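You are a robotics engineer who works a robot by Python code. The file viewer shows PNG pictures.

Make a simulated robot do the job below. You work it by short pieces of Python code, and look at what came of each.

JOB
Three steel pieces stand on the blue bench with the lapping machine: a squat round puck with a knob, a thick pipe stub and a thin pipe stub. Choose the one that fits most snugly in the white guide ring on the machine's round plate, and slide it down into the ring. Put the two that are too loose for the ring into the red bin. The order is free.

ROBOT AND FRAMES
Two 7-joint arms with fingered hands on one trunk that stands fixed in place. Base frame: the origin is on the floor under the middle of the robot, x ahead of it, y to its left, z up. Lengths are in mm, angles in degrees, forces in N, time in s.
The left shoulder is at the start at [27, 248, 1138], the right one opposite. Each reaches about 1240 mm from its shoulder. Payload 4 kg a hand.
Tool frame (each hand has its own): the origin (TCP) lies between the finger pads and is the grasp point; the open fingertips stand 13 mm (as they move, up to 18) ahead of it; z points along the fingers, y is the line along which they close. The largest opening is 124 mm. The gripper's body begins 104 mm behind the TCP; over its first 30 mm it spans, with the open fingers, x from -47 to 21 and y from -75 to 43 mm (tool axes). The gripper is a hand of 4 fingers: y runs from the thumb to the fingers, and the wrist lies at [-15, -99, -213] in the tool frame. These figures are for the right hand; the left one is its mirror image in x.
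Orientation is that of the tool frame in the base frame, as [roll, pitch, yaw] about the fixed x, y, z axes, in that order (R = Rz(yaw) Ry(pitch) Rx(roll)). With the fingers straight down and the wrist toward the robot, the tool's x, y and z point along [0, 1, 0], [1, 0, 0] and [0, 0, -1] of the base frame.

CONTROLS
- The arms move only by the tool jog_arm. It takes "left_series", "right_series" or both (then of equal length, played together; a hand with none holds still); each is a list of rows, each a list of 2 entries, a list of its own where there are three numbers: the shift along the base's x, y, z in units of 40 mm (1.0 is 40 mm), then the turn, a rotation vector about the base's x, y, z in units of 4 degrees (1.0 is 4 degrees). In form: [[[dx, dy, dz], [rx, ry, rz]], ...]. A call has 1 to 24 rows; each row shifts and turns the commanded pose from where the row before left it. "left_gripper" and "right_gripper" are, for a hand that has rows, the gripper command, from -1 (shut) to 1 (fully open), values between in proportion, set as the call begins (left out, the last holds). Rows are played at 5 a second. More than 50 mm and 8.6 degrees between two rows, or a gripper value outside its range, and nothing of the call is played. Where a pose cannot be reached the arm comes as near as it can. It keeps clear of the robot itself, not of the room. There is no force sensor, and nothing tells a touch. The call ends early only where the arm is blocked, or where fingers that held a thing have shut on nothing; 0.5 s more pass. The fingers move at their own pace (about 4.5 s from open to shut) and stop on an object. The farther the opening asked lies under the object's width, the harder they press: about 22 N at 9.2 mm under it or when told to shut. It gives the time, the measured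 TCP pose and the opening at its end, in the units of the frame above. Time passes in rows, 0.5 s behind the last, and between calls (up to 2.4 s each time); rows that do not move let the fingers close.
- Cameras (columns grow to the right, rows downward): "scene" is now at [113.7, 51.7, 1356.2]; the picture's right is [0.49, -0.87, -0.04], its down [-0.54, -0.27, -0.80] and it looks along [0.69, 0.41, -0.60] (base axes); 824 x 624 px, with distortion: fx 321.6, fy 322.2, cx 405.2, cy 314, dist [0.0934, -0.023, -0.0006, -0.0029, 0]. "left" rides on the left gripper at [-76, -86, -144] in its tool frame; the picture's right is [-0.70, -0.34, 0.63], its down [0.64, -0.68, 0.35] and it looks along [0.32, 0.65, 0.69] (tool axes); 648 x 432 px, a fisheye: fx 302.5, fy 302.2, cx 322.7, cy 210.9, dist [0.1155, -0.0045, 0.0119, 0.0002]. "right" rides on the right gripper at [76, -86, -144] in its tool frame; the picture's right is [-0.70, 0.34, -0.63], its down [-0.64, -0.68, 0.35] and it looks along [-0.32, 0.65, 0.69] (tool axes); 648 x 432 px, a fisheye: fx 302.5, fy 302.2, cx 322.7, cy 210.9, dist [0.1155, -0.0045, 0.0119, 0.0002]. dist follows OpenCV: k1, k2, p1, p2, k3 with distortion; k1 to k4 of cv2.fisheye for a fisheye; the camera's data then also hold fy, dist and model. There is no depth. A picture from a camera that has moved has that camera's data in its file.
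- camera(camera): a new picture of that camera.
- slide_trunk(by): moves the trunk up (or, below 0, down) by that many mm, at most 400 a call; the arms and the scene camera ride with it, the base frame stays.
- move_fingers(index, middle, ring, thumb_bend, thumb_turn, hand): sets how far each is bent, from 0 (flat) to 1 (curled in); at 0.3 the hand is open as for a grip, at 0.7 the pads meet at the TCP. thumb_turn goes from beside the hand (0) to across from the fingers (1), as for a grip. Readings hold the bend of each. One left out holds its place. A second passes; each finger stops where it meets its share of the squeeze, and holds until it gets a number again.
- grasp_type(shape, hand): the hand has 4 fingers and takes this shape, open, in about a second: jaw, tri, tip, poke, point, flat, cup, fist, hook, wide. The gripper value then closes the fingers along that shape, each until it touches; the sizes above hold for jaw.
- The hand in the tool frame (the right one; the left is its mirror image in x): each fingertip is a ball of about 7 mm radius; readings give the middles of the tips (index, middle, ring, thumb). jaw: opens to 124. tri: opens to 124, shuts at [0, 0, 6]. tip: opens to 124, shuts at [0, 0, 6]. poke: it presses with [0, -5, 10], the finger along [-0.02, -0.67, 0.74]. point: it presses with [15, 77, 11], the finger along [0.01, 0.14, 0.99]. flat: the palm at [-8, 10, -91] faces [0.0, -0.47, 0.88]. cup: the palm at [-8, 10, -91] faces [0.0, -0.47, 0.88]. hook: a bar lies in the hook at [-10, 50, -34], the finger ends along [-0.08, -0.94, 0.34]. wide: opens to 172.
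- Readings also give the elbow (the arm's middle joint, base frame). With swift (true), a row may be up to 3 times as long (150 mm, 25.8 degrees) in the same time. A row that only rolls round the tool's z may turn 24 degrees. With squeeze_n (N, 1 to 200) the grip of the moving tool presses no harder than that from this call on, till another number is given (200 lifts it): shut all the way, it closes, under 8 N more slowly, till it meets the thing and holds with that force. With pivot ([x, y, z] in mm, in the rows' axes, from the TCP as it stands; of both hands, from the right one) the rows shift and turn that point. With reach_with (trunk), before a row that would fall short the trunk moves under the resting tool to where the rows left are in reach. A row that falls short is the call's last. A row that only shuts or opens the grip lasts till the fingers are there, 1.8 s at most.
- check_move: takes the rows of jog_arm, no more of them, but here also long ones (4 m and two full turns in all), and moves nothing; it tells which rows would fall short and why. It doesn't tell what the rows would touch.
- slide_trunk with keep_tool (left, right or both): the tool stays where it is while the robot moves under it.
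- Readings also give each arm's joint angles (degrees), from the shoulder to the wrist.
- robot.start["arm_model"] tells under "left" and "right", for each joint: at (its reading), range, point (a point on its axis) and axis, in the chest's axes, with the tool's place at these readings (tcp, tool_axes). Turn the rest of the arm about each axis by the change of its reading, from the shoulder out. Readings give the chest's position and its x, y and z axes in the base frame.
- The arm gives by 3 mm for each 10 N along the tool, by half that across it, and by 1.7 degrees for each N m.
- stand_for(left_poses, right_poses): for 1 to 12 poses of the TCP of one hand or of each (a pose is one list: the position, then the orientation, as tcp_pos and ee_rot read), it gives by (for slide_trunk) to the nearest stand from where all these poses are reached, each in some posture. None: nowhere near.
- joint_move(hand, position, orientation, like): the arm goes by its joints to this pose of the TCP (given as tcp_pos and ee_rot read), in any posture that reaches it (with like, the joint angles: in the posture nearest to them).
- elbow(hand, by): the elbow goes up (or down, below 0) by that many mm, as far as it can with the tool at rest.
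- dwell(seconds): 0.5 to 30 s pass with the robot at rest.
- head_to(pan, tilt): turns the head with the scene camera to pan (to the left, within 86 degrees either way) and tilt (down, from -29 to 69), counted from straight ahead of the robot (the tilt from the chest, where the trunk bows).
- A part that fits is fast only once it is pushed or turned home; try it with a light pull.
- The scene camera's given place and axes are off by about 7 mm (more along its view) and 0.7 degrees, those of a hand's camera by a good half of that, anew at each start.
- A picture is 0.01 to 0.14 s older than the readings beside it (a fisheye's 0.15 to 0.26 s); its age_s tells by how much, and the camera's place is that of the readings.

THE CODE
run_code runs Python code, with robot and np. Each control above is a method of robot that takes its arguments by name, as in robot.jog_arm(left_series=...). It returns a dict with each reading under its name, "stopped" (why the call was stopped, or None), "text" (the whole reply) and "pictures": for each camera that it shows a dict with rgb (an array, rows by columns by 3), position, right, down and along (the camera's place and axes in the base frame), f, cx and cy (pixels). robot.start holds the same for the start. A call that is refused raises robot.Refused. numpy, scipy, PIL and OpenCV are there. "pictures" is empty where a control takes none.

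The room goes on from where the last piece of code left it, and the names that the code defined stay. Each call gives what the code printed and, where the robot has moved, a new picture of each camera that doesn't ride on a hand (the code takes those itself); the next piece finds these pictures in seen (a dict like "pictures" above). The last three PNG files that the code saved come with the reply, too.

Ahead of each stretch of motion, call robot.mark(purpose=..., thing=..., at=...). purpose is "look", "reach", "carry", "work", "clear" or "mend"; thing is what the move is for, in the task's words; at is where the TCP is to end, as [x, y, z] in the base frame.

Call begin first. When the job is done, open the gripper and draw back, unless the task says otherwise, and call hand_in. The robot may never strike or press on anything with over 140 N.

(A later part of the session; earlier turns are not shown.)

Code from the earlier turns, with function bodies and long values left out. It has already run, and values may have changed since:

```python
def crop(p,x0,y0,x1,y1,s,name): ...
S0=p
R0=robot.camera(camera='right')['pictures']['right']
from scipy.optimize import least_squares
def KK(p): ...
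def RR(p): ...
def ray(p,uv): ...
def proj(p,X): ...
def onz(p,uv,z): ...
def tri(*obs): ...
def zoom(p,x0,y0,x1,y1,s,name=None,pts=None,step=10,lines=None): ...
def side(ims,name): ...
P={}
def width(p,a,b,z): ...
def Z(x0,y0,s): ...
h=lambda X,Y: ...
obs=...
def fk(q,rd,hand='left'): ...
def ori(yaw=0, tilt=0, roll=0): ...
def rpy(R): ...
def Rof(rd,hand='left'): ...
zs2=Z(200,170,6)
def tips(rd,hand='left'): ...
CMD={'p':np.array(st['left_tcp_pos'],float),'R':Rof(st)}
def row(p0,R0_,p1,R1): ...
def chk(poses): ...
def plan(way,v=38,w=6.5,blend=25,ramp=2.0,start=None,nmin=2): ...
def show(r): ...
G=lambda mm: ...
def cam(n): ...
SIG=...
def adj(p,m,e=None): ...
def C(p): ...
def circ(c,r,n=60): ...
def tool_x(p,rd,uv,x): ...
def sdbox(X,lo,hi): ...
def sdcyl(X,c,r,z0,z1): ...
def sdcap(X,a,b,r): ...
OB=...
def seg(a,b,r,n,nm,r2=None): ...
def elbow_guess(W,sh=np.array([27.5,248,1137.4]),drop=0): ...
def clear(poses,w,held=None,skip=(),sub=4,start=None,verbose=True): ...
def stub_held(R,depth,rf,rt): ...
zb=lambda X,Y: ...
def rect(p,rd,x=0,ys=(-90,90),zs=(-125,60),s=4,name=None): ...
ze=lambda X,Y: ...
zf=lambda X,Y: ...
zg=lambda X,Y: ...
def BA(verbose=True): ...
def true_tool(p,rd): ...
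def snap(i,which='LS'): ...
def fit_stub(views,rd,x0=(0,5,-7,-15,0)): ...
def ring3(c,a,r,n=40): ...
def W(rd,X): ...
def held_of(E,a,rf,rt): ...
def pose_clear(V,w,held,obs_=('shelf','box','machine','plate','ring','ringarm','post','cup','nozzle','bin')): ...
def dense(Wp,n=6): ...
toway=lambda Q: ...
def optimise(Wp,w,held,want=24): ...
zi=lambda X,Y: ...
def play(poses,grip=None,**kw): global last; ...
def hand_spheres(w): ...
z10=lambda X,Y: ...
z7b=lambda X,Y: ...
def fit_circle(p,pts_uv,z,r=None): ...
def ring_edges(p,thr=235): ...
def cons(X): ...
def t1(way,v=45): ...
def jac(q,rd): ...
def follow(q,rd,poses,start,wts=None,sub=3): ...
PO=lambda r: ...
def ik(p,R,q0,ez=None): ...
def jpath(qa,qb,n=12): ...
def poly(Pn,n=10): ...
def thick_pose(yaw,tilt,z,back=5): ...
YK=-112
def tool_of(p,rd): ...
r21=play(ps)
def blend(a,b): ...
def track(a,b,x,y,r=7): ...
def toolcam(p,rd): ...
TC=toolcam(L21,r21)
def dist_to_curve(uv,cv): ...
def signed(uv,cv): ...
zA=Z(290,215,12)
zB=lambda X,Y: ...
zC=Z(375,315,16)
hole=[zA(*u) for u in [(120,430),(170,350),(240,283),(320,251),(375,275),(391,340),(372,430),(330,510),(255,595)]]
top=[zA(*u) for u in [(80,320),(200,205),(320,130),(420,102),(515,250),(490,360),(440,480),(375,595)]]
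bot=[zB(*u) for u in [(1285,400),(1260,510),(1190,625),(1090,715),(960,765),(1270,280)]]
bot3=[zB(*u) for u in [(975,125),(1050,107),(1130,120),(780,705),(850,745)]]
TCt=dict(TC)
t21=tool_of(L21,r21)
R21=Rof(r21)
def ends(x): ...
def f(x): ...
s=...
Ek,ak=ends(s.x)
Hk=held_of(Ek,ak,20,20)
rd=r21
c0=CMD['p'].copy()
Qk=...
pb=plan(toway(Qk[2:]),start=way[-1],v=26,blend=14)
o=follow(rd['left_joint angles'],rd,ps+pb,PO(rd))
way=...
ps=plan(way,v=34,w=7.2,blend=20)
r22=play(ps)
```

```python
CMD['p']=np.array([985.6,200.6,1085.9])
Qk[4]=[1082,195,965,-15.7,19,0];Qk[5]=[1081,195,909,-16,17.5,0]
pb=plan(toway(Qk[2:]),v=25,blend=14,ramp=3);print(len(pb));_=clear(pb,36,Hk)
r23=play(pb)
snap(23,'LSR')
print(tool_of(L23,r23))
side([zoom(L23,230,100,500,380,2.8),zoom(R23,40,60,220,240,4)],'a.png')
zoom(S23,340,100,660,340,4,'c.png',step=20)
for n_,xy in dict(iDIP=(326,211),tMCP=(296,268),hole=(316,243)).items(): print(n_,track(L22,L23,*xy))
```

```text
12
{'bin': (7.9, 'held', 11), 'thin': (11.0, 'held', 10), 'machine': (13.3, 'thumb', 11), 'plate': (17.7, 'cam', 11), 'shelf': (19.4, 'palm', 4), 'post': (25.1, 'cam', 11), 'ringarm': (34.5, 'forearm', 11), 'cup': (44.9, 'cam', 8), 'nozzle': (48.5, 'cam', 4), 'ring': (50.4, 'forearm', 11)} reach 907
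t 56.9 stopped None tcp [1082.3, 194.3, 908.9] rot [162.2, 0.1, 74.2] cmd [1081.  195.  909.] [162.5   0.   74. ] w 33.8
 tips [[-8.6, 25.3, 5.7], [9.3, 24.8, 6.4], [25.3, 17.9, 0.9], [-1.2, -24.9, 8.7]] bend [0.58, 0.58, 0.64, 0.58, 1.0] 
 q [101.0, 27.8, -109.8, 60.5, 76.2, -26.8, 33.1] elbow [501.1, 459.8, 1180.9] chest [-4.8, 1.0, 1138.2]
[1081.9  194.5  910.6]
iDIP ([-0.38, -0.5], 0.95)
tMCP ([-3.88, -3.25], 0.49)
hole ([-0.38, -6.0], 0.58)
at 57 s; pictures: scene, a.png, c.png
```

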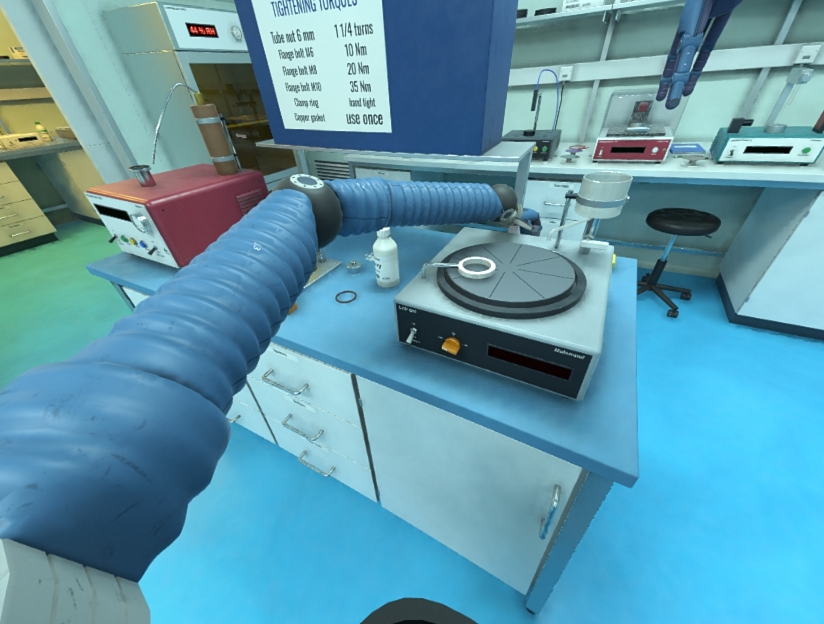

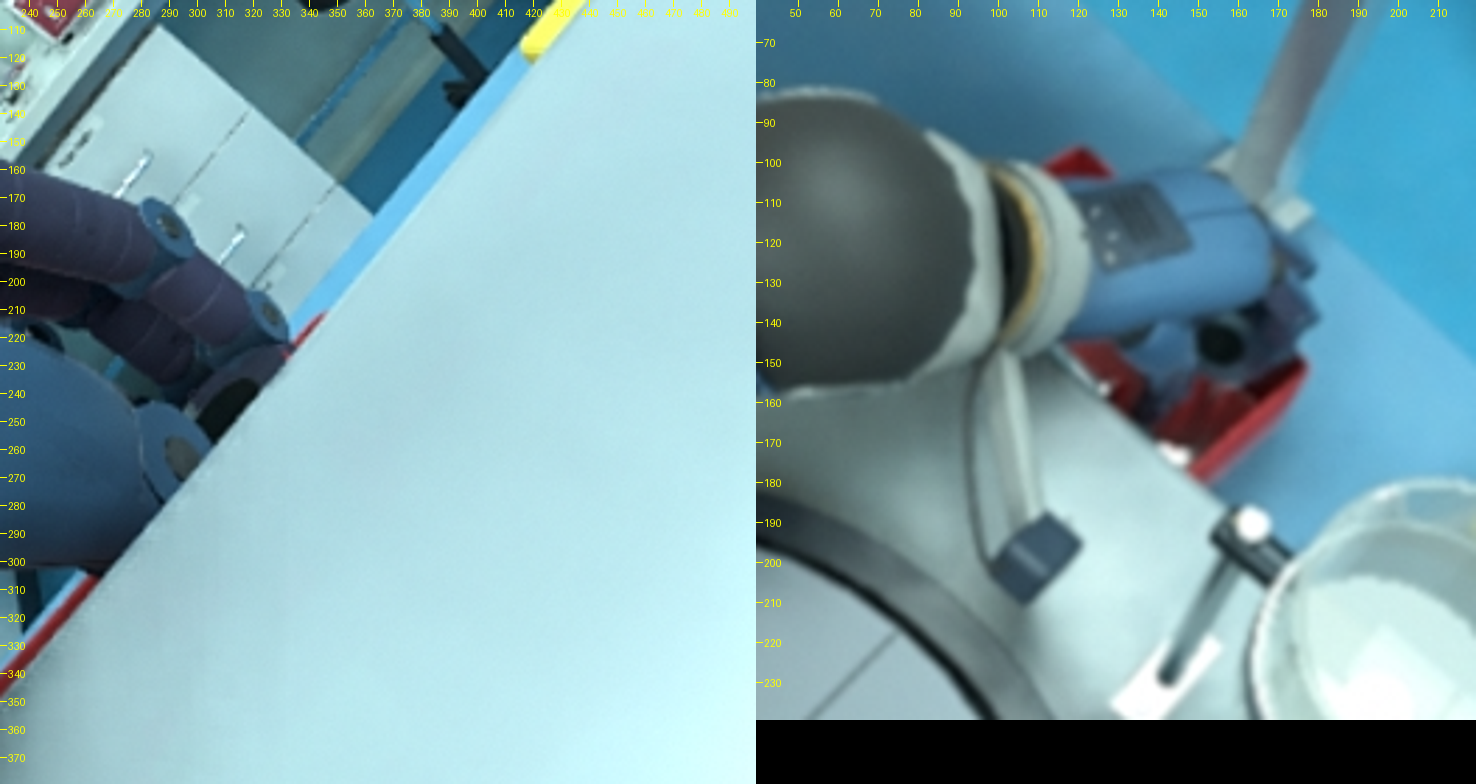

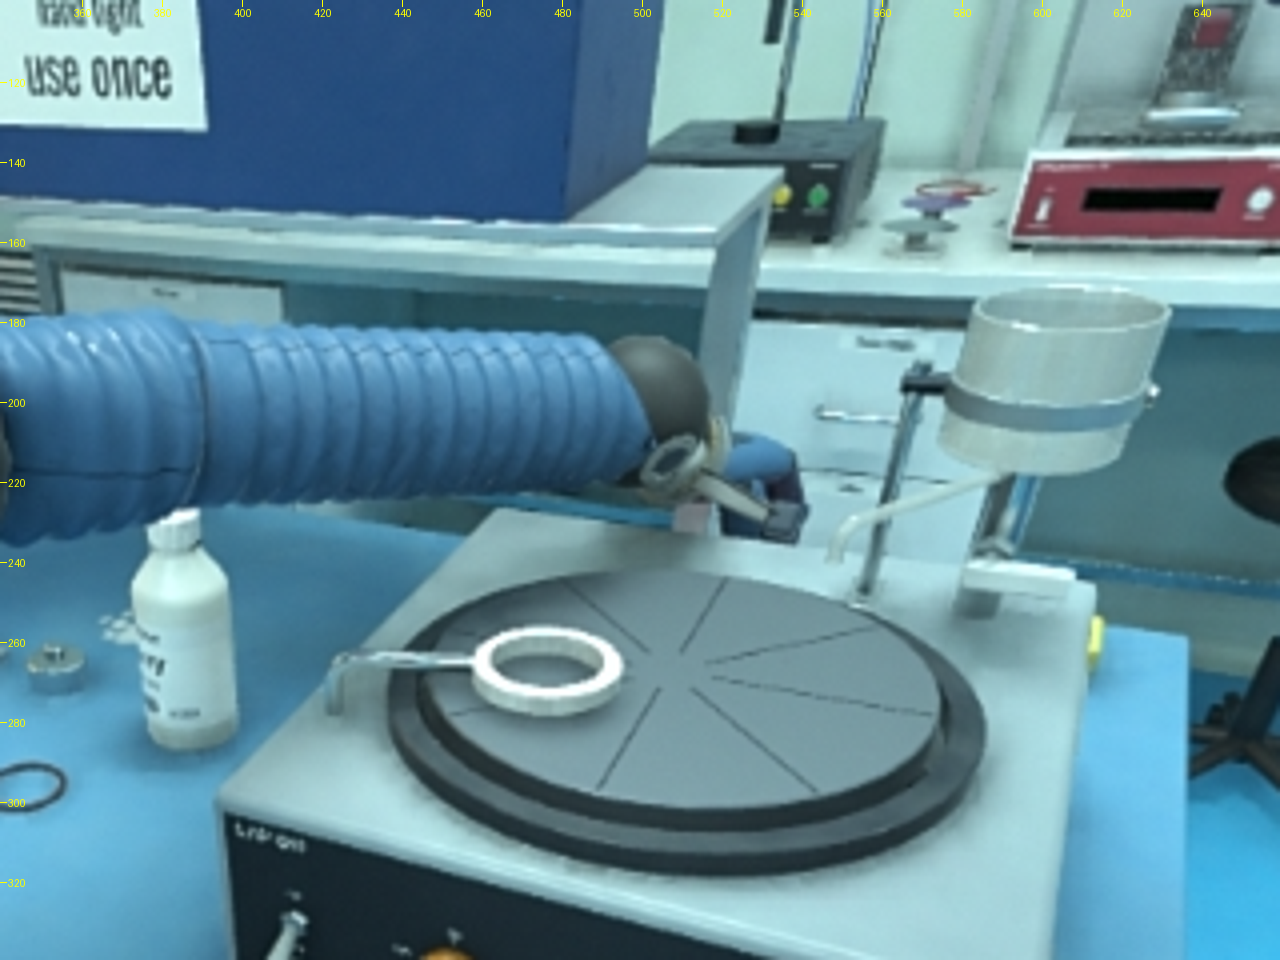

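```python
robot.mark(purpose='clear',thing='thick pipe stub',at=[1078,197,985])
g=CMD['p']+[-3.5,1,0]
r24=play([(CMD['p'],CMD['R'])],grip=G(60))
print(r24['left_grip_width'])
snap(24,'R')
ps=plan([(g+[0,0,8],CMD['R']),(g+[0,0,60],ori(-16,17.5)),(g+[2,1,78],ori(-15.5,21))],v=20,blend=5);_=clear(ps,60)
if r24['left_grip_width']>50:
    r25=play(ps)
    snap(25,'LSR')
    side([zoom(R24,40,60,220,240,4),zoom(R25,40,60,220,240,4)],'a.png')
    zoom(L25,230,130,520,432,3.4,'b.png',step=20)
```

```text
t 58.4 stopped None tcp [1083.5, 194.7, 908.6] rot [162.3, 0.0, 74.2] cmd [1081.  195.  909.] [162.5   0.   74. ] w 61.0
 tips [[-8.7, 37.3, 4.3], [8.8, 38.1, 5.1], [24.9, 36.8, -0.5], [0.0, -38.8, 5.6]] bend [0.5, 0.5, 0.51, 0.5, 1.0] 
 q [100.9, 27.7, -109.8, 60.5, 76.2, -26.8, 33.0] elbow [502.3, 460.5, 1178.7] chest [-4.8, 1.0, 1138.2]
61.0
{'bin': (2.3, 'fing', 0), 'machine': (10.7, 'thumb', 0), 'plate': (17.7, 'cam', 0), 'thin': (20.2, 'thumb', 0), 'post': (25.3, 'cam', 0), 'ringarm': (35.3, 'forearm', 0), 'shelf': (36.6, 'flange', 5), 'cup': (45.8, 'cam', 3), 'ring': (51.0, 'forearm', 0)} reach 906
t 60.1 stopped None tcp [1080.3, 195.1, 986.3] rot [159.2, 0.1, 74.7] cmd [1079.5  197.   987. ] [159.    0.   74.5] w 61.0
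 tips [[-8.7, 37.3, 4.3], [8.8, 38.1, 5.1], [24.5, 37.6, -0.3], [-0.5, -38.0, 6.0]] bend [0.51, 0.5, 0.51, 0.5, 1.0] 
 q [105.4, 29.3, -109.8, 63.5, 74.8, -27.9, 35.9] elbow [493.2, 472.0, 1216.9] chest [-6.7, 0.9, 1142.1]
at 60 s; pictures: scene, a.png, b.png
```

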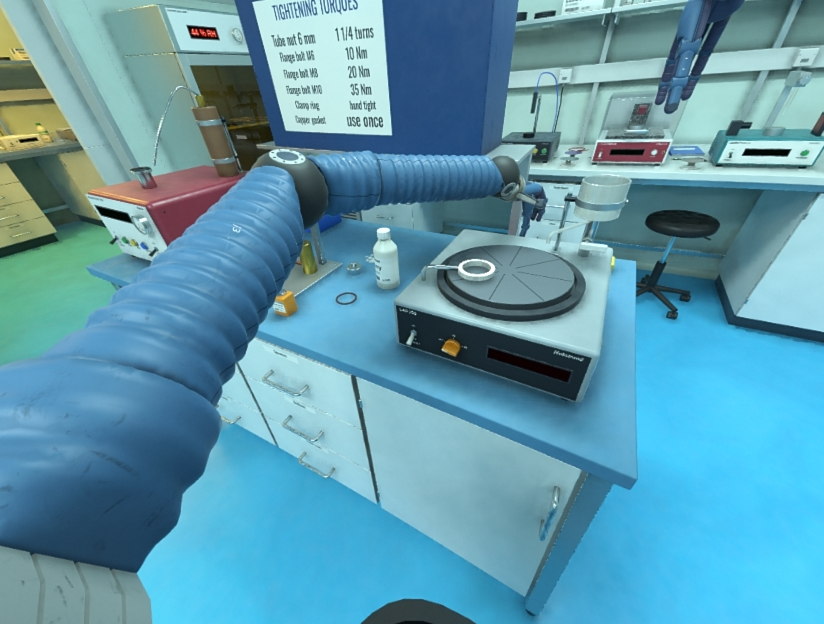

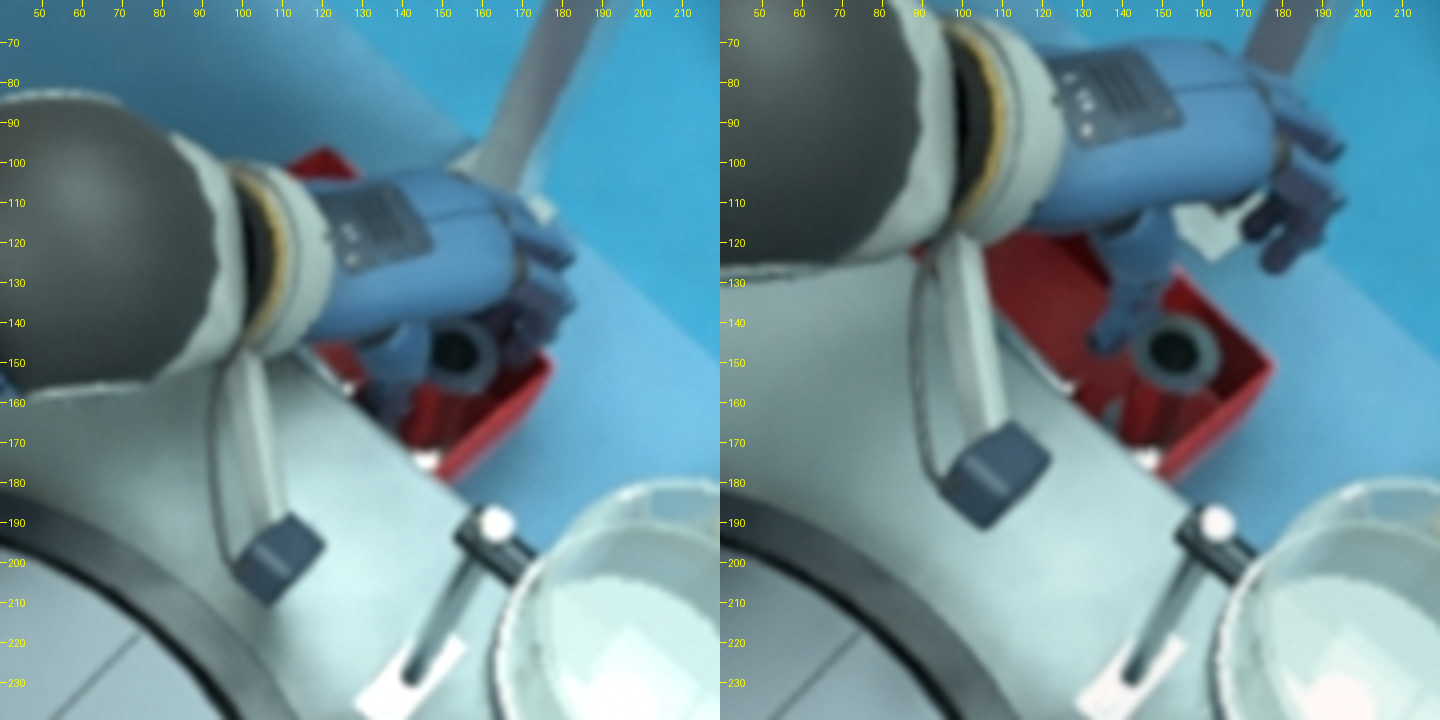

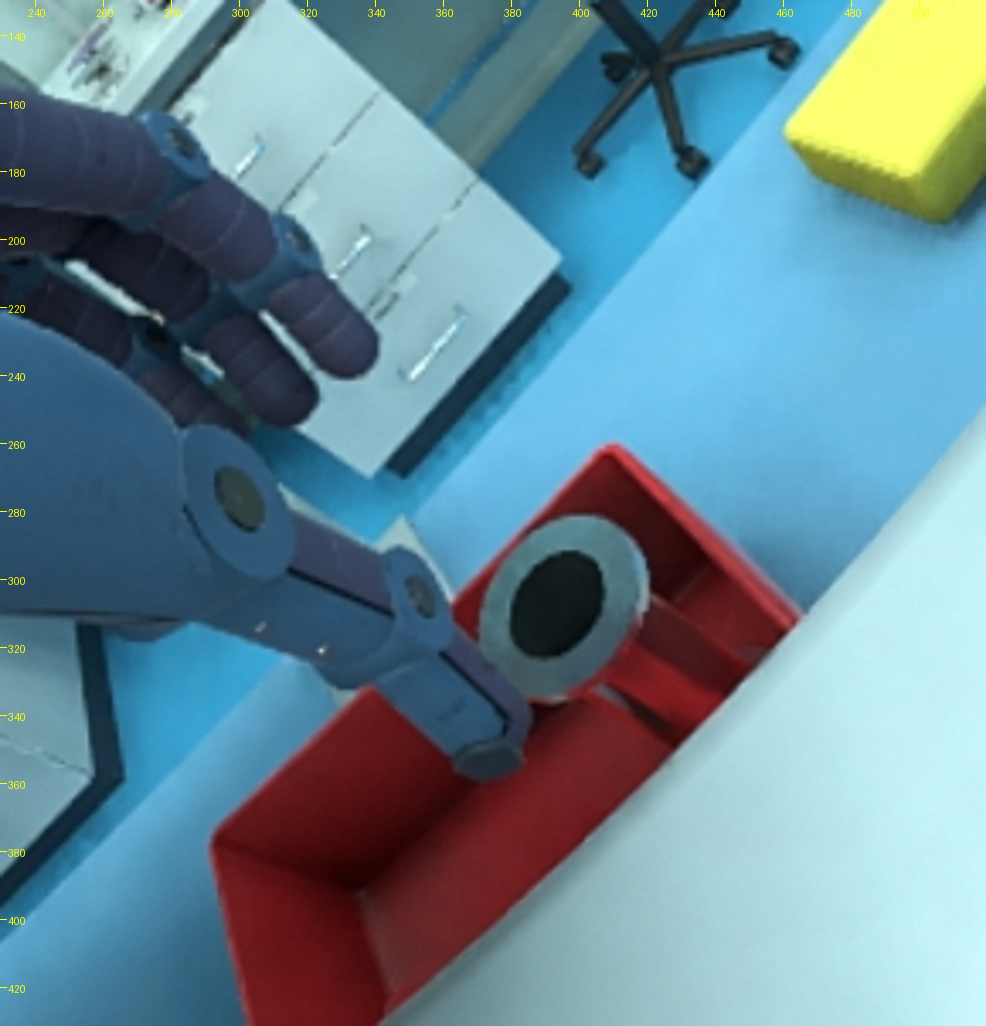

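```python
pk=P['puck'].copy()
def puck_lines(p,pk,r=25,zb=850.5,rk=8,hk=10): 
    q=C(p);return [proj(q,circ(c,r_)) for c,r_ in [(pk,r),([pk[0],pk[1],zb],r),(pk,rk),(pk+[0,0,hk],rk)]]
def pz(p,pk,s,hw=22,**k):
    u=proj(C(p),pk-[0,0,5]).round().astype(int);return zoom(p,u[0]-hw,u[1]-hw,u[0]+hw,u[1]+hw,s,lines=puck_lines(p,pk,**k))
side([pz(L13,pk,11),pz(L7,pk,11),pz(L12,pk,11)],'a.png')
for p_ in (L5,L9,L10,L11,L12,L13): print(p_['name'],proj(C(p_),pk),np.linalg.norm(pk-p_['position']))
def pr(p,s,hw=22):
    u=proj(C(p),pk-[0,0,5]).round().astype(int);return zoom(p,u[0]-hw,u[1]-hw,u[0]+hw,u[1]+hw,s)
side([pr(L9,11),pr(L11,11),pr(L12,11)],'b.png')
for k in ('brass_top','pump_corner','cap'): print(k,P[k])
print('pump post top',tri((C(S0),zs2(688,277)),(C(L7),h(406,648))),'handle',tri((C(S0),zs2(470,350)),(C(L7),h(380,783))),'handle end',onz(C(S0),zs2(275,418),1030))
print('bottle base',onz(C(S0),zs2(1135,683),851),onz(C(L13),h(775,738),851))
```

```text
L5 [233.9 239.1] 576.9969333982075
L9 [118.4 441.4] 477.6906571968903
L10 [120.8 441.5] 477.44336647920005
L11 [140.8 438.8] 486.65196644357104
L12 [256.9 327.2] 590.8540943579434
L13 [305.7 412.4] 522.4847528139962
brass_top [776.4 791.1 963.6]
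pump_corner [867.3 735.1 863.5]
cap [ 827.6  526.5 1023.7]
pump post top (array([ 833.2,  779.7, 1019.8]), [2.2, 2.2]) handle (array([ 690.9,  777.4, 1033.7]), [1.6, 1.6]) handle end [ 608.7  807.  1030. ]
bottle base [825. 530. 851.] [825.2 526.2 851. ]
at 60 s; pictures: a.png, b.png
```

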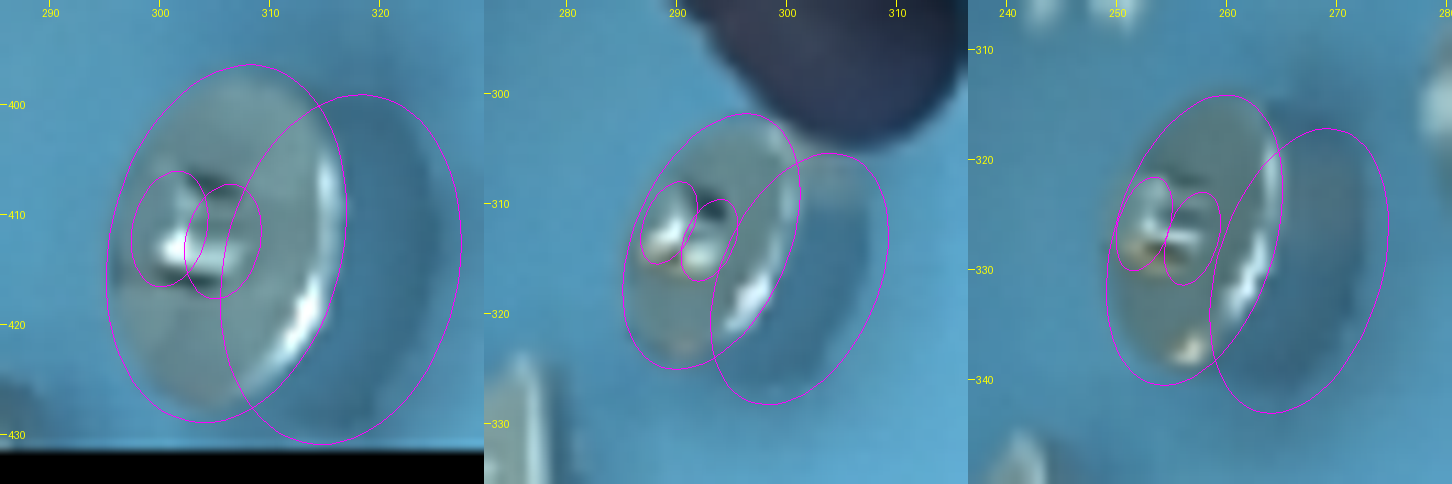

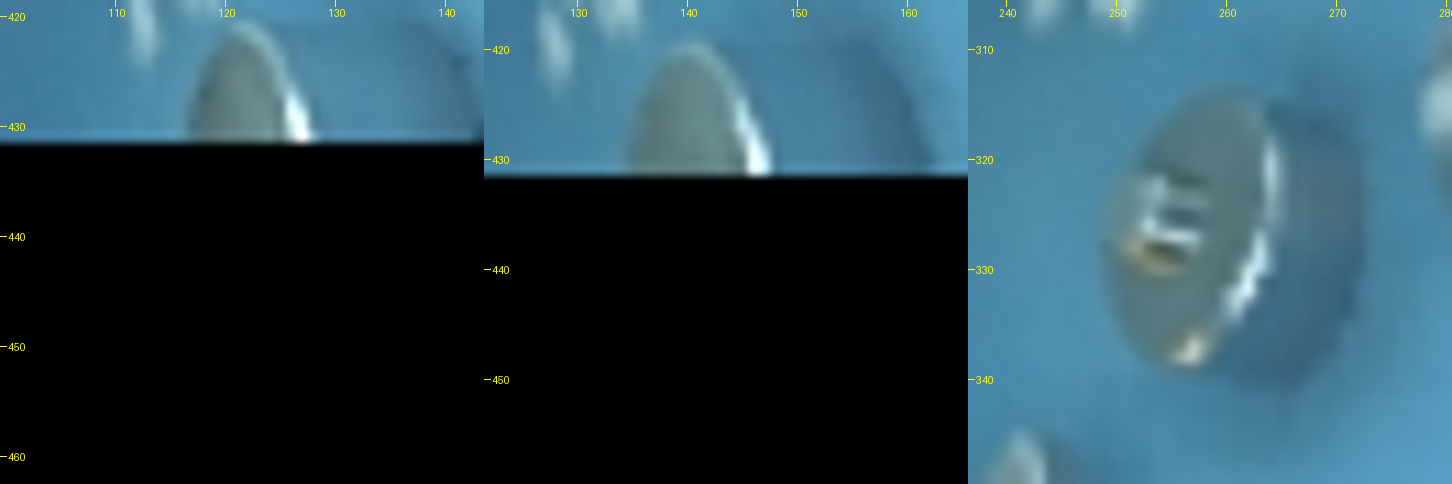

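```python
rd=r25;CMD['p']=np.array([1080.,195.7,986.5])
OB['thickbin']=lambda X:sdcyl(X,(1081,193),21,850,935)
OB['pump']=lambda X:np.min([sdcap(X,(833,780,860),(833,780,1020),16),sdcap(X,(833,780,1020),(590,778,1042),14),sdcyl(X,(776,791),26,850,965),sdbox(X,[600,733,850],[870,950,864]),sdbox(X,[590,780,850],[700,900,1000])],axis=0)
OB['bottle']=lambda X:np.minimum(sdcyl(X,(826,527),36,850,995),sdcyl(X,(826,527),19,850,1025))
way=[([1074,196,1010],ori(-15,25)),([1040,198,1050],ori(-13,32)),([985,215,1072],ori(-11,29)),([915,330,1082],ori(-7,19)),([870,520,1085],ori(-3,7)),([856,655,1070],ori(0,1)),([853,675,1010],ori(0,0)),([853,675,925],ori(0,0))]
ps=plan(way,v=36,w=7,blend=20);print(len(ps));b=clear(ps,72)
o=follow(rd['left_joint angles'],rd,ps+[([853,675,865],ori(0,0))],PO(rd));[print(q,e) for q,e in o[::5]+o[-1:]]
_=clear([([853,675,865],ori(0,0))],72,start=ps[-1])
print(chk(ps)['text'])
```

```text
23
{'shelf': (5.5, 'fing', 4), 'machine': (12.9, 'thumb', 2), 'post': (27.9, 'cam', 0), 'thickbin': (29.0, 'thumb', 0), 'bottle': (37.6, 'thumb', 14), 'cup': (46.1, 'cam', 0), 'pump': (47.8, 'palm', 22), 'bin': (48.8, 'thumb', 0), 'plate': (51.8, 'thumb', 6)} reach 892
[ 105.9   30.2 -109.8   65.    72.1  -27.1   38.7] [ 488.8  476.2 1221.9]
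[ 112.9   45.3 -107.1   89.8   53.3  -38.7   58.8] [ 402.8  589.7 1254.8]
[ 119.1   56.7 -110.3   90.7   75.   -46.4   37.9] [ 319.4  660.6 1261.7]
[ 119.9   63.  -110.3   79.7   89.9  -54.8   16.7] [ 275.   692.3 1245.5]
[ 112.2   65.2 -112.1   73.1   94.   -49.7    8.1] [ 269.5  702.8 1204.9]
[ 105.8   64.9 -114.    72.9   93.4  -41.6    9. ] [ 277.5  701.6 1176.9]
{'pump': (28.4, 'forearm', 0), 'bottle': (43.4, 'cam', 0)} reach 852
every row is in reach
left fingertips at the last pose, as now bent (base frame): [[891.0, 666.0, 920.0], [892.0, 683.0, 920.0], [892.0, 699.0, 925.0], [816.0, 674.0, 919.0]]
at 60 s; pictures: scene
```

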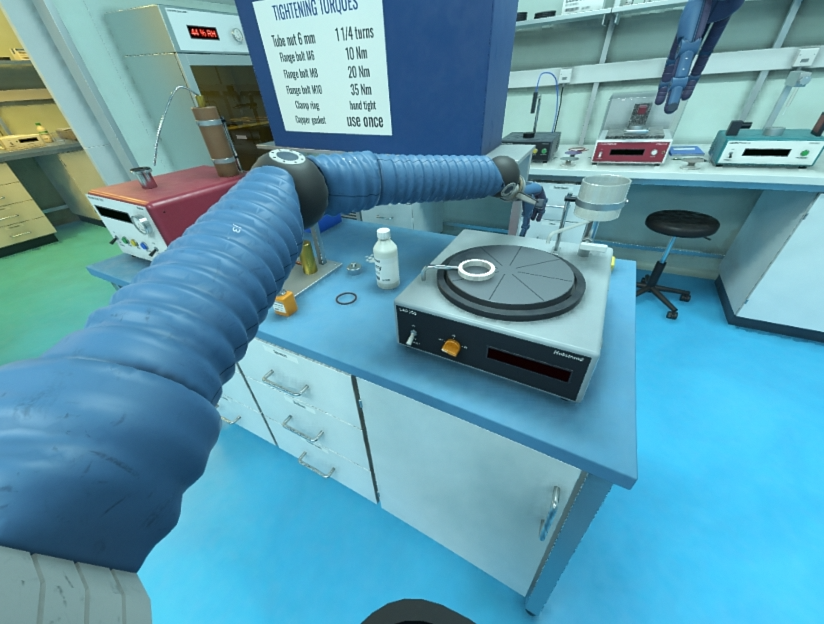

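```python
for y_,t_,z_ in [(182,32,1046),(176,30,1046),(182,36,1044),(176,34,1046)]:
    way=[([1075,190,1012],ori(-16,26)),([1043,y_,z_],ori(-16,t_)),([982,200,1058],ori(-13,t_-2)),([915,320,1078],ori(-7,20)),([870,520,1085],ori(-3,7)),([856,655,1070],ori(0,1)),([853,675,1010],ori(0,0)),([853,675,925],ori(0,0))]
    ps=plan(way,v=36,w=7,blend=16);print(len(ps),y_,t_);b=clear(ps,61)
```

```text
24 182 32
{'shelf': (14.3, 'palm', 2), 'machine': (18.5, 'thumb', 2), 'post': (27.7, 'cam', 0), 'thickbin': (28.0, 'thumb', 0), 'bottle': (38.1, 'thumb', 15), 'plate': (44.3, 'thumb', 6), 'cup': (45.1, 'cam', 1), 'pump': (47.8, 'palm', 23), 'bin': (51.8, 'thumb', 0), 'nozzle': (58.1, 'cam', 2)} reach 893
24 176 30
{'shelf': (17.6, 'palm', 3), 'machine': (18.8, 'thumb', 2), 'post': (27.7, 'cam', 0), 'thickbin': (28.0, 'thumb', 0), 'bottle': (38.0, 'thumb', 15), 'cup': (43.5, 'cam', 2), 'plate': (44.4, 'thumb', 6), 'pump': (47.8, 'palm', 23), 'bin': (51.8, 'thumb', 0), 'nozzle': (59.0, 'cam', 2)} reach 893
24 182 36
{'shelf': (17.0, 'palm', 2), 'machine': (17.8, 'thumb', 2), 'post': (27.7, 'cam', 0), 'thickbin': (28.0, 'thumb', 0), 'bottle': (38.0, 'thumb', 15), 'plate': (44.2, 'thumb', 6), 'cup': (45.3, 'cam', 1), 'pump': (47.8, 'palm', 23), 'nozzle': (48.6, 'cam', 3), 'bin': (51.8, 'thumb', 0)} reach 893
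24 176 34
{'machine': (18.6, 'thumb', 2), 'shelf': (18.8, 'palm', 2), 'post': (27.7, 'cam', 0), 'thickbin': (28.0, 'thumb', 0), 'bottle': (38.0, 'thumb', 15), 'plate': (44.3, 'thumb', 6), 'cup': (44.4, 'cam', 1), 'pump': (47.8, 'palm', 23), 'nozzle': (51.4, 'cam', 2), 'bin': (51.8, 'thumb', 0)} reach 893
at 60 s; pictures: none, as the robot has not moved
```

```python
assert 'every row' in chk(ps)['text']
robot.mark(purpose='reach',thing='puck with a knob',at=[853,675,866])
r26=play(ps)
snap(26,'LSR');print(tool_of(L26,r26))
zoom(L26,0,0,648,432,2,'a.png',step=50)
side([zoom(L26,350,260,450,360,8),zoom(S26,320,215,390,295,9,pts=proj(C(S26),tips(r26)))],'b.png')
side([zoom(R0,60,80,200,200,5),zoom(R26,60,80,200,200,5)],'c.png')
```

```text
t 66.1 stopped None tcp [855.5, 674.6, 924.1] rot [-179.8, 0.1, 89.9] cmd [853. 675. 925.] [180.   0.  90.] w 61.0
 tips [[-8.7, 37.3, 4.3], [8.8, 38.1, 5.1], [24.5, 37.6, -0.3], [-0.5, -38.0, 6.0]] bend [0.51, 0.5, 0.51, 0.5, 1.0] 
 q [109.3, 65.3, -110.8, 73.4, 92.6, -47.7, 8.8] elbow [274.1, 709.2, 1185.7] chest [-7.0, 4.6, 1137.8]
[853.3 674.7 924.9]
at 66 s; pictures: scene, a.png, b.png, c.png
```

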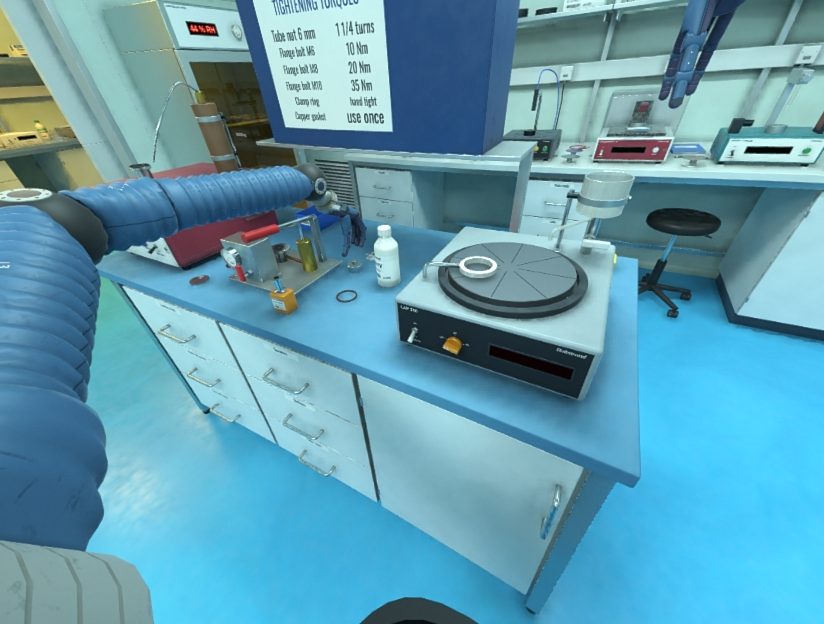

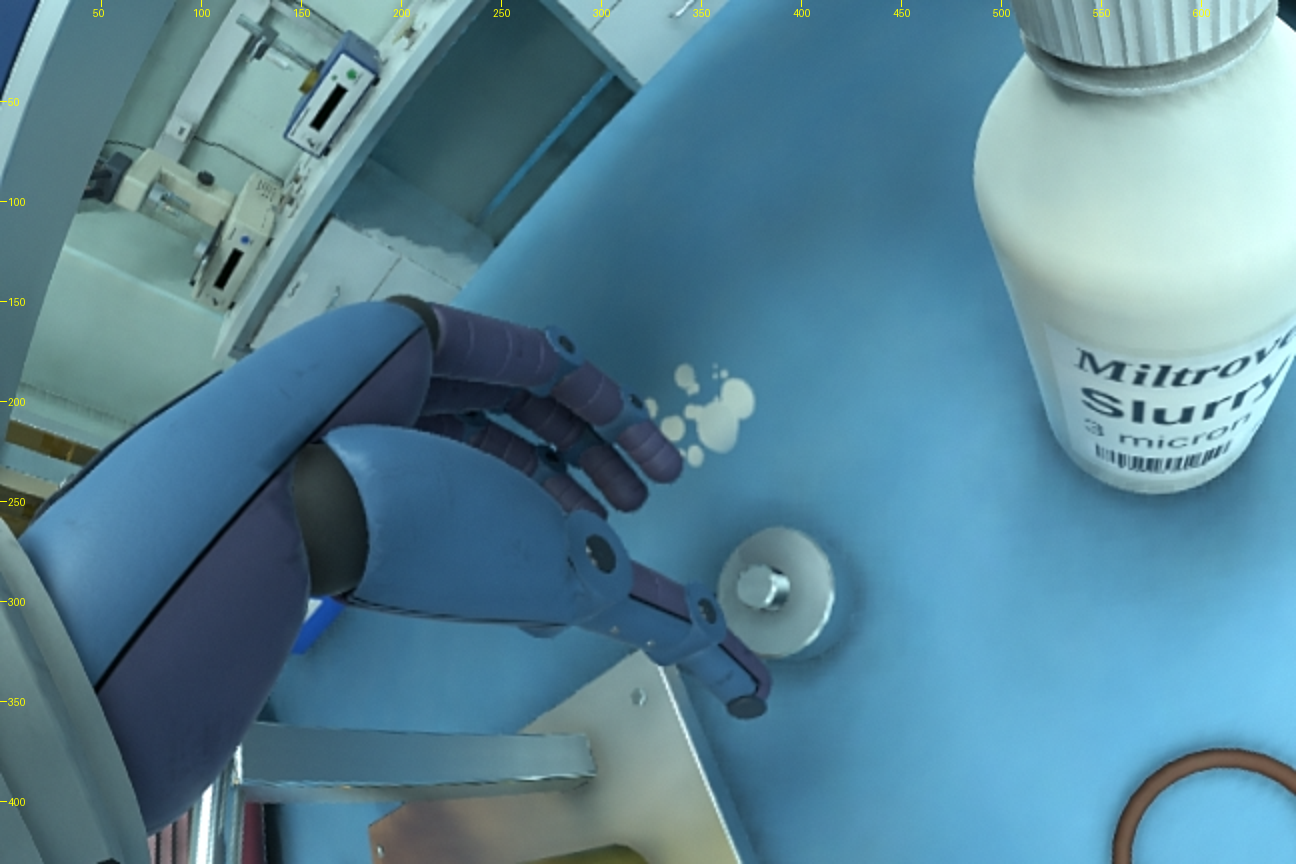

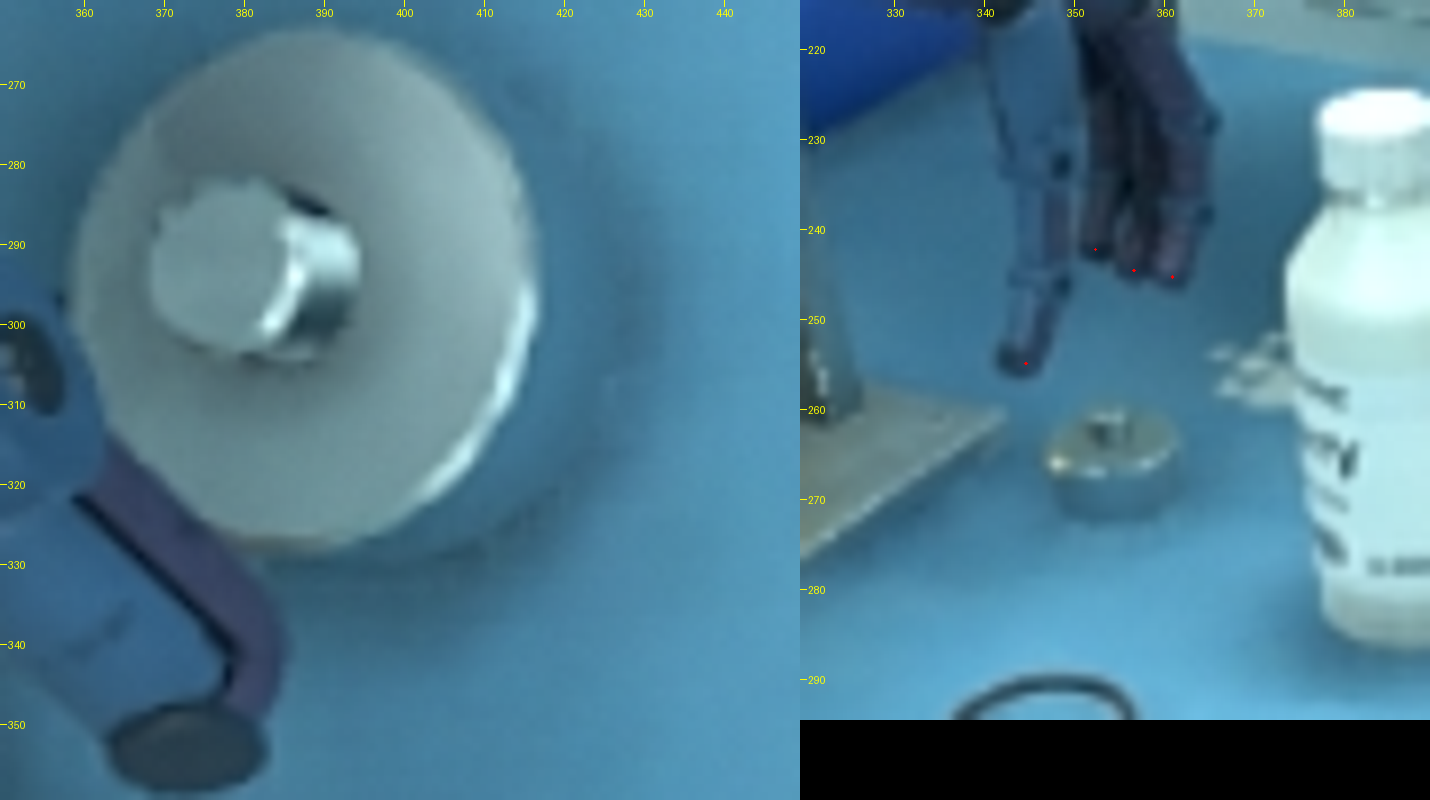

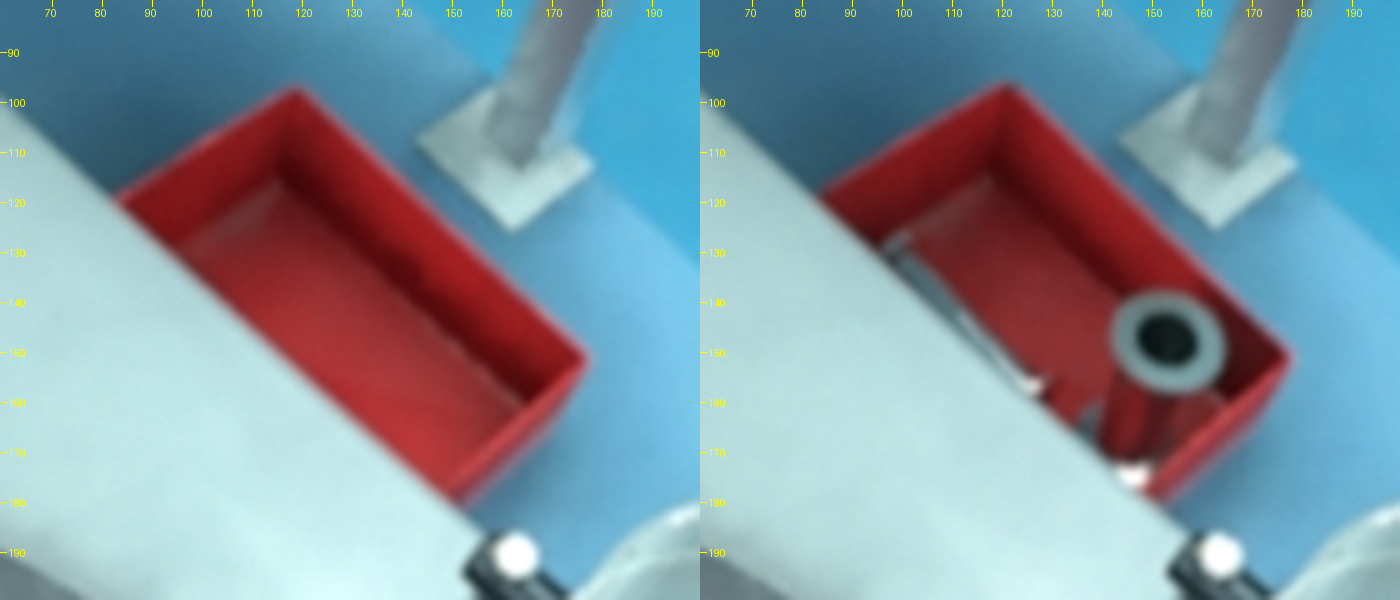

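```python
z26=Z(350,260,8)
edge=[z26(*u) for u in [(72,290),(95,190),(160,100),(240,43),(320,27),(410,52),(480,118),(525,205),(538,295),(515,400),(465,480),(390,535),(290,557),(220,535)]]
c_,r_,e_=fit_circle(L26,edge,869);print(c_,r_,e_)
obs['puck'].append((L26,tuple(proj(C(L26),c_))));obs['puck'].append((S26,(354.2,263.9)))
obs['pump_corner'].append((L26,h(650,645)));SIG['pump_corner']=1.5
orr=[h(*u) for u in [(1123,862),(1130,820),(1155,783),(1195,762),(1235,758),(1275,770),(1294,782)]]
c2,r2_,e2=fit_circle(L26,orr,852);print(c2,r2_,e2);obs['oring'].append((L26,tuple(proj(C(L26),c2))))
obs['pump_corner'].pop()
BA(verbose=['puck','oring','ring','plate_c','thick_bot','pump_corner'])
pk=P['puck'].copy();print(fit_circle(L26,edge,pk[2]))
en=np.clip((L26['rgb'].astype(float)-[40,85,110])*3,0,255).astype(np.uint8)
side([zoom(en,350,255,440,345,8),zoom(L26,350,255,440,345,8,lines=puck_lines(L26,pk,r=24,rk=8,hk=10))],'a.png')
side([pz(L13,pk,11,r=24),pz(L7,pk,11,r=24),pz(S26,pk,16,hw=15,r=24)],'b.png')
```

```text
[852.6 673.4 869. ] 24.16225422261736 0.3356970815866957
[709.8 600.3 852. ] 27.52626502370974 0.08639118496181061
cost 30.243540166844426 188 {'S': [-1.47, -0.72, 7.3, -0.7, 0.02, -0.88], 'L': [-0.51, -2.55, 1.58, -0.03, -0.03, -0.06], 'R': [3.17, -0.21, 2.14, 0.14, -0.35, 0.04]}
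{'S0': [0.22, 0.54, -0.35, -0.02, -0.03, -0.05], 'L0': [-0.35, 0.18, 0.1, -0.04, -0.03, -0.01], 'R0': [-0.01, -0.49, 0.02, 0.04, -0.0, 0.03], 'L13': [0.24, -0.69, 0.63, 0.04, 0.01, 0.0], 'L7': [0.56, 0.21, 0.13, 0.01, 0.02, -0.01], 'L1': [-0.88, 0.26, -0.01, 0.01, 0.01, -0.01], 'L18': [1.51, -0.45, -0.08, 0.03, 0.02, -0.04], 'L2': [0.26, 0.1, 0.17, -0.0, 0.02, 0.0], 'L8': [-1.07, -0.4, -0.75, -0.05, -0.05, 0.06], 'S8': [-0.07, 0.12, 0.02, -0.01, -0.0, -0.01], 'S7': [-0.14, 0.25, 0.04, -0.03, -0.01, -0.02], 'L26': [-0.21, 0.18, -0.1, -0.01, -0.01, -0.0], 'S26': [-0.08, 0.11, 0.01, -0.01, -0.01, -0.02], 'L14': [0.16, 0.02, 0.15, 0.0, 0.01, -0.0], 'S1': [-0.0, -0.0, -0.0, -0.0, -0.0, -0.0], 'S2': [-0.0, -0.0, -0.0, 0.0, 0.0, 0.0], 'S18': [0.0, 0.0, -0.0, 0.0, 0.0, 0.0]}
fix [('L0', [-0.1, -0.5]), ('L0', [-0.4, -0.8]), ('L1', [1.2, -0.4]), ('L1', [1.3, -0.1]), ('L2', [0.6, -1.5]), ('L2', [-0.3, -0.1]), ('R0', [1.4, -1.0]), ('R0', [-1.0, -0.3]), ('S0', [0.2, 0.4]), ('S0', [0.5, -0.2]), ('S0', [0.6, -0.1]), ('S1', [-0.0, 0.3]), ('S1', [0.1, -0.1]), ('S2', [-0.1, 0.4]), ('S2', [-0.3, 0.0]), ('S8', [0.2, -0.4]), ('S8', [0.2, -0.6]), ('L8', [-1.0, -0.7]), ('L8', [0.2, 0.8]), ('S18', [0.2, 0.5]), ('S18', [0.0, -0.1])]
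plate_c [ 757.3  174.6 1011.6] +- [1.6 1.1 1.4] [0.2, 0.4, 0.1, 0.3]
pump_corner [868.  735.  863.3] +- [6.6 6.5 6.9] [0.5, 0.2, 0.4, 0.2]
ring [ 717.4  230.1 1026.2] +- [1.2 0.8 1. ] [0.3, 0.3, 0.2, 0.1, 0.2, 0.2]
puck [851.1 672.5 871.8] +- [1.6 1.4 2.3] [0.4, 0.4, 0.1, 0.0, 0.1, 0.2]
thick_bot [526.5 330.1 851.6] +- [0.7 0.6 1.2] [0.1, 0.5, 0.3, 0.5, 0.4]
oring [709.7 600.7 852.1] +- [1.  0.8 1.3] [0.3, 0.1, 0.3, 0.0]
(array([851.2, 672.5, 871.8]), np.float64(23.800600571886196), np.float64(0.3311027059597595))
at 66 s; pictures: a.png, b.png
```

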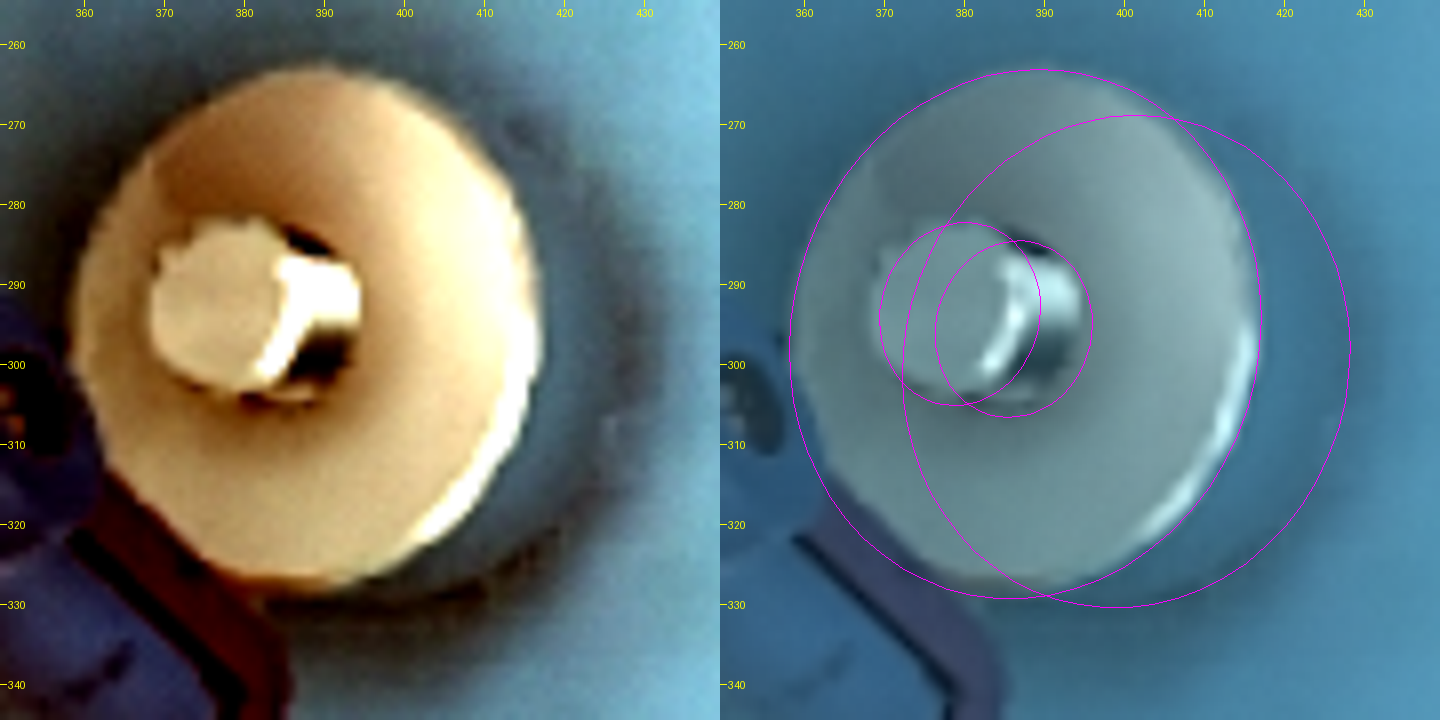

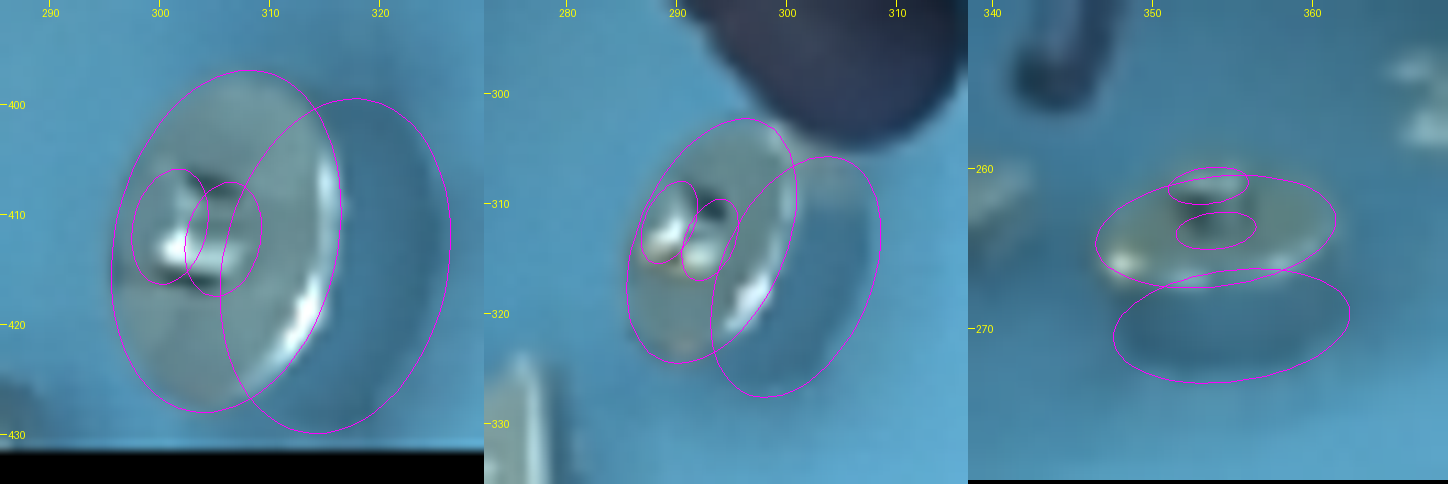

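```python
CMD['p']=np.array([854.0,675.2,924.5])
ps=plan([([849.4,673.2,866.5],ori(0,0))],v=16)
r27=play(ps,grip=G(70))
snap(27)
def tool_of(p,rd): return p['position']-Rof(rd)@[-76.3,-86.6,-144.0]
print(tool_of(L27,r27))
pk=np.array([852.3,673.3,869.5])
side([zoom(L27,270,200,410,380,5.5,lines=puck_lines(L27,pk,r=24,hk=11)),zoom(S27,325,225,385,290,11,pts=proj(C(S27),tips(r27)))],'a.png')
```

```text
t 67.6 stopped None tcp [848.6, 672.4, 867.1] rot [-179.8, 0.0, 89.9] cmd [849.4 673.2 866.5] [180.   0.  90.] w 70.0
 tips [[-7.5, 42.2, 5.3], [8.9, 41.7, 4.0], [25.0, 41.3, 0.0], [-0.1, -43.4, 4.9]] bend [0.47, 0.48, 0.48, 0.47, 1.0] 
 q [105.7, 65.5, -112.4, 74.2, 91.6, -42.7, 10.1] elbow [267.6, 708.9, 1169.2] chest [-6.4, 4.7, 1138.5]
[848.6 674.  866.8]
at 68 s; pictures: scene, a.png
```

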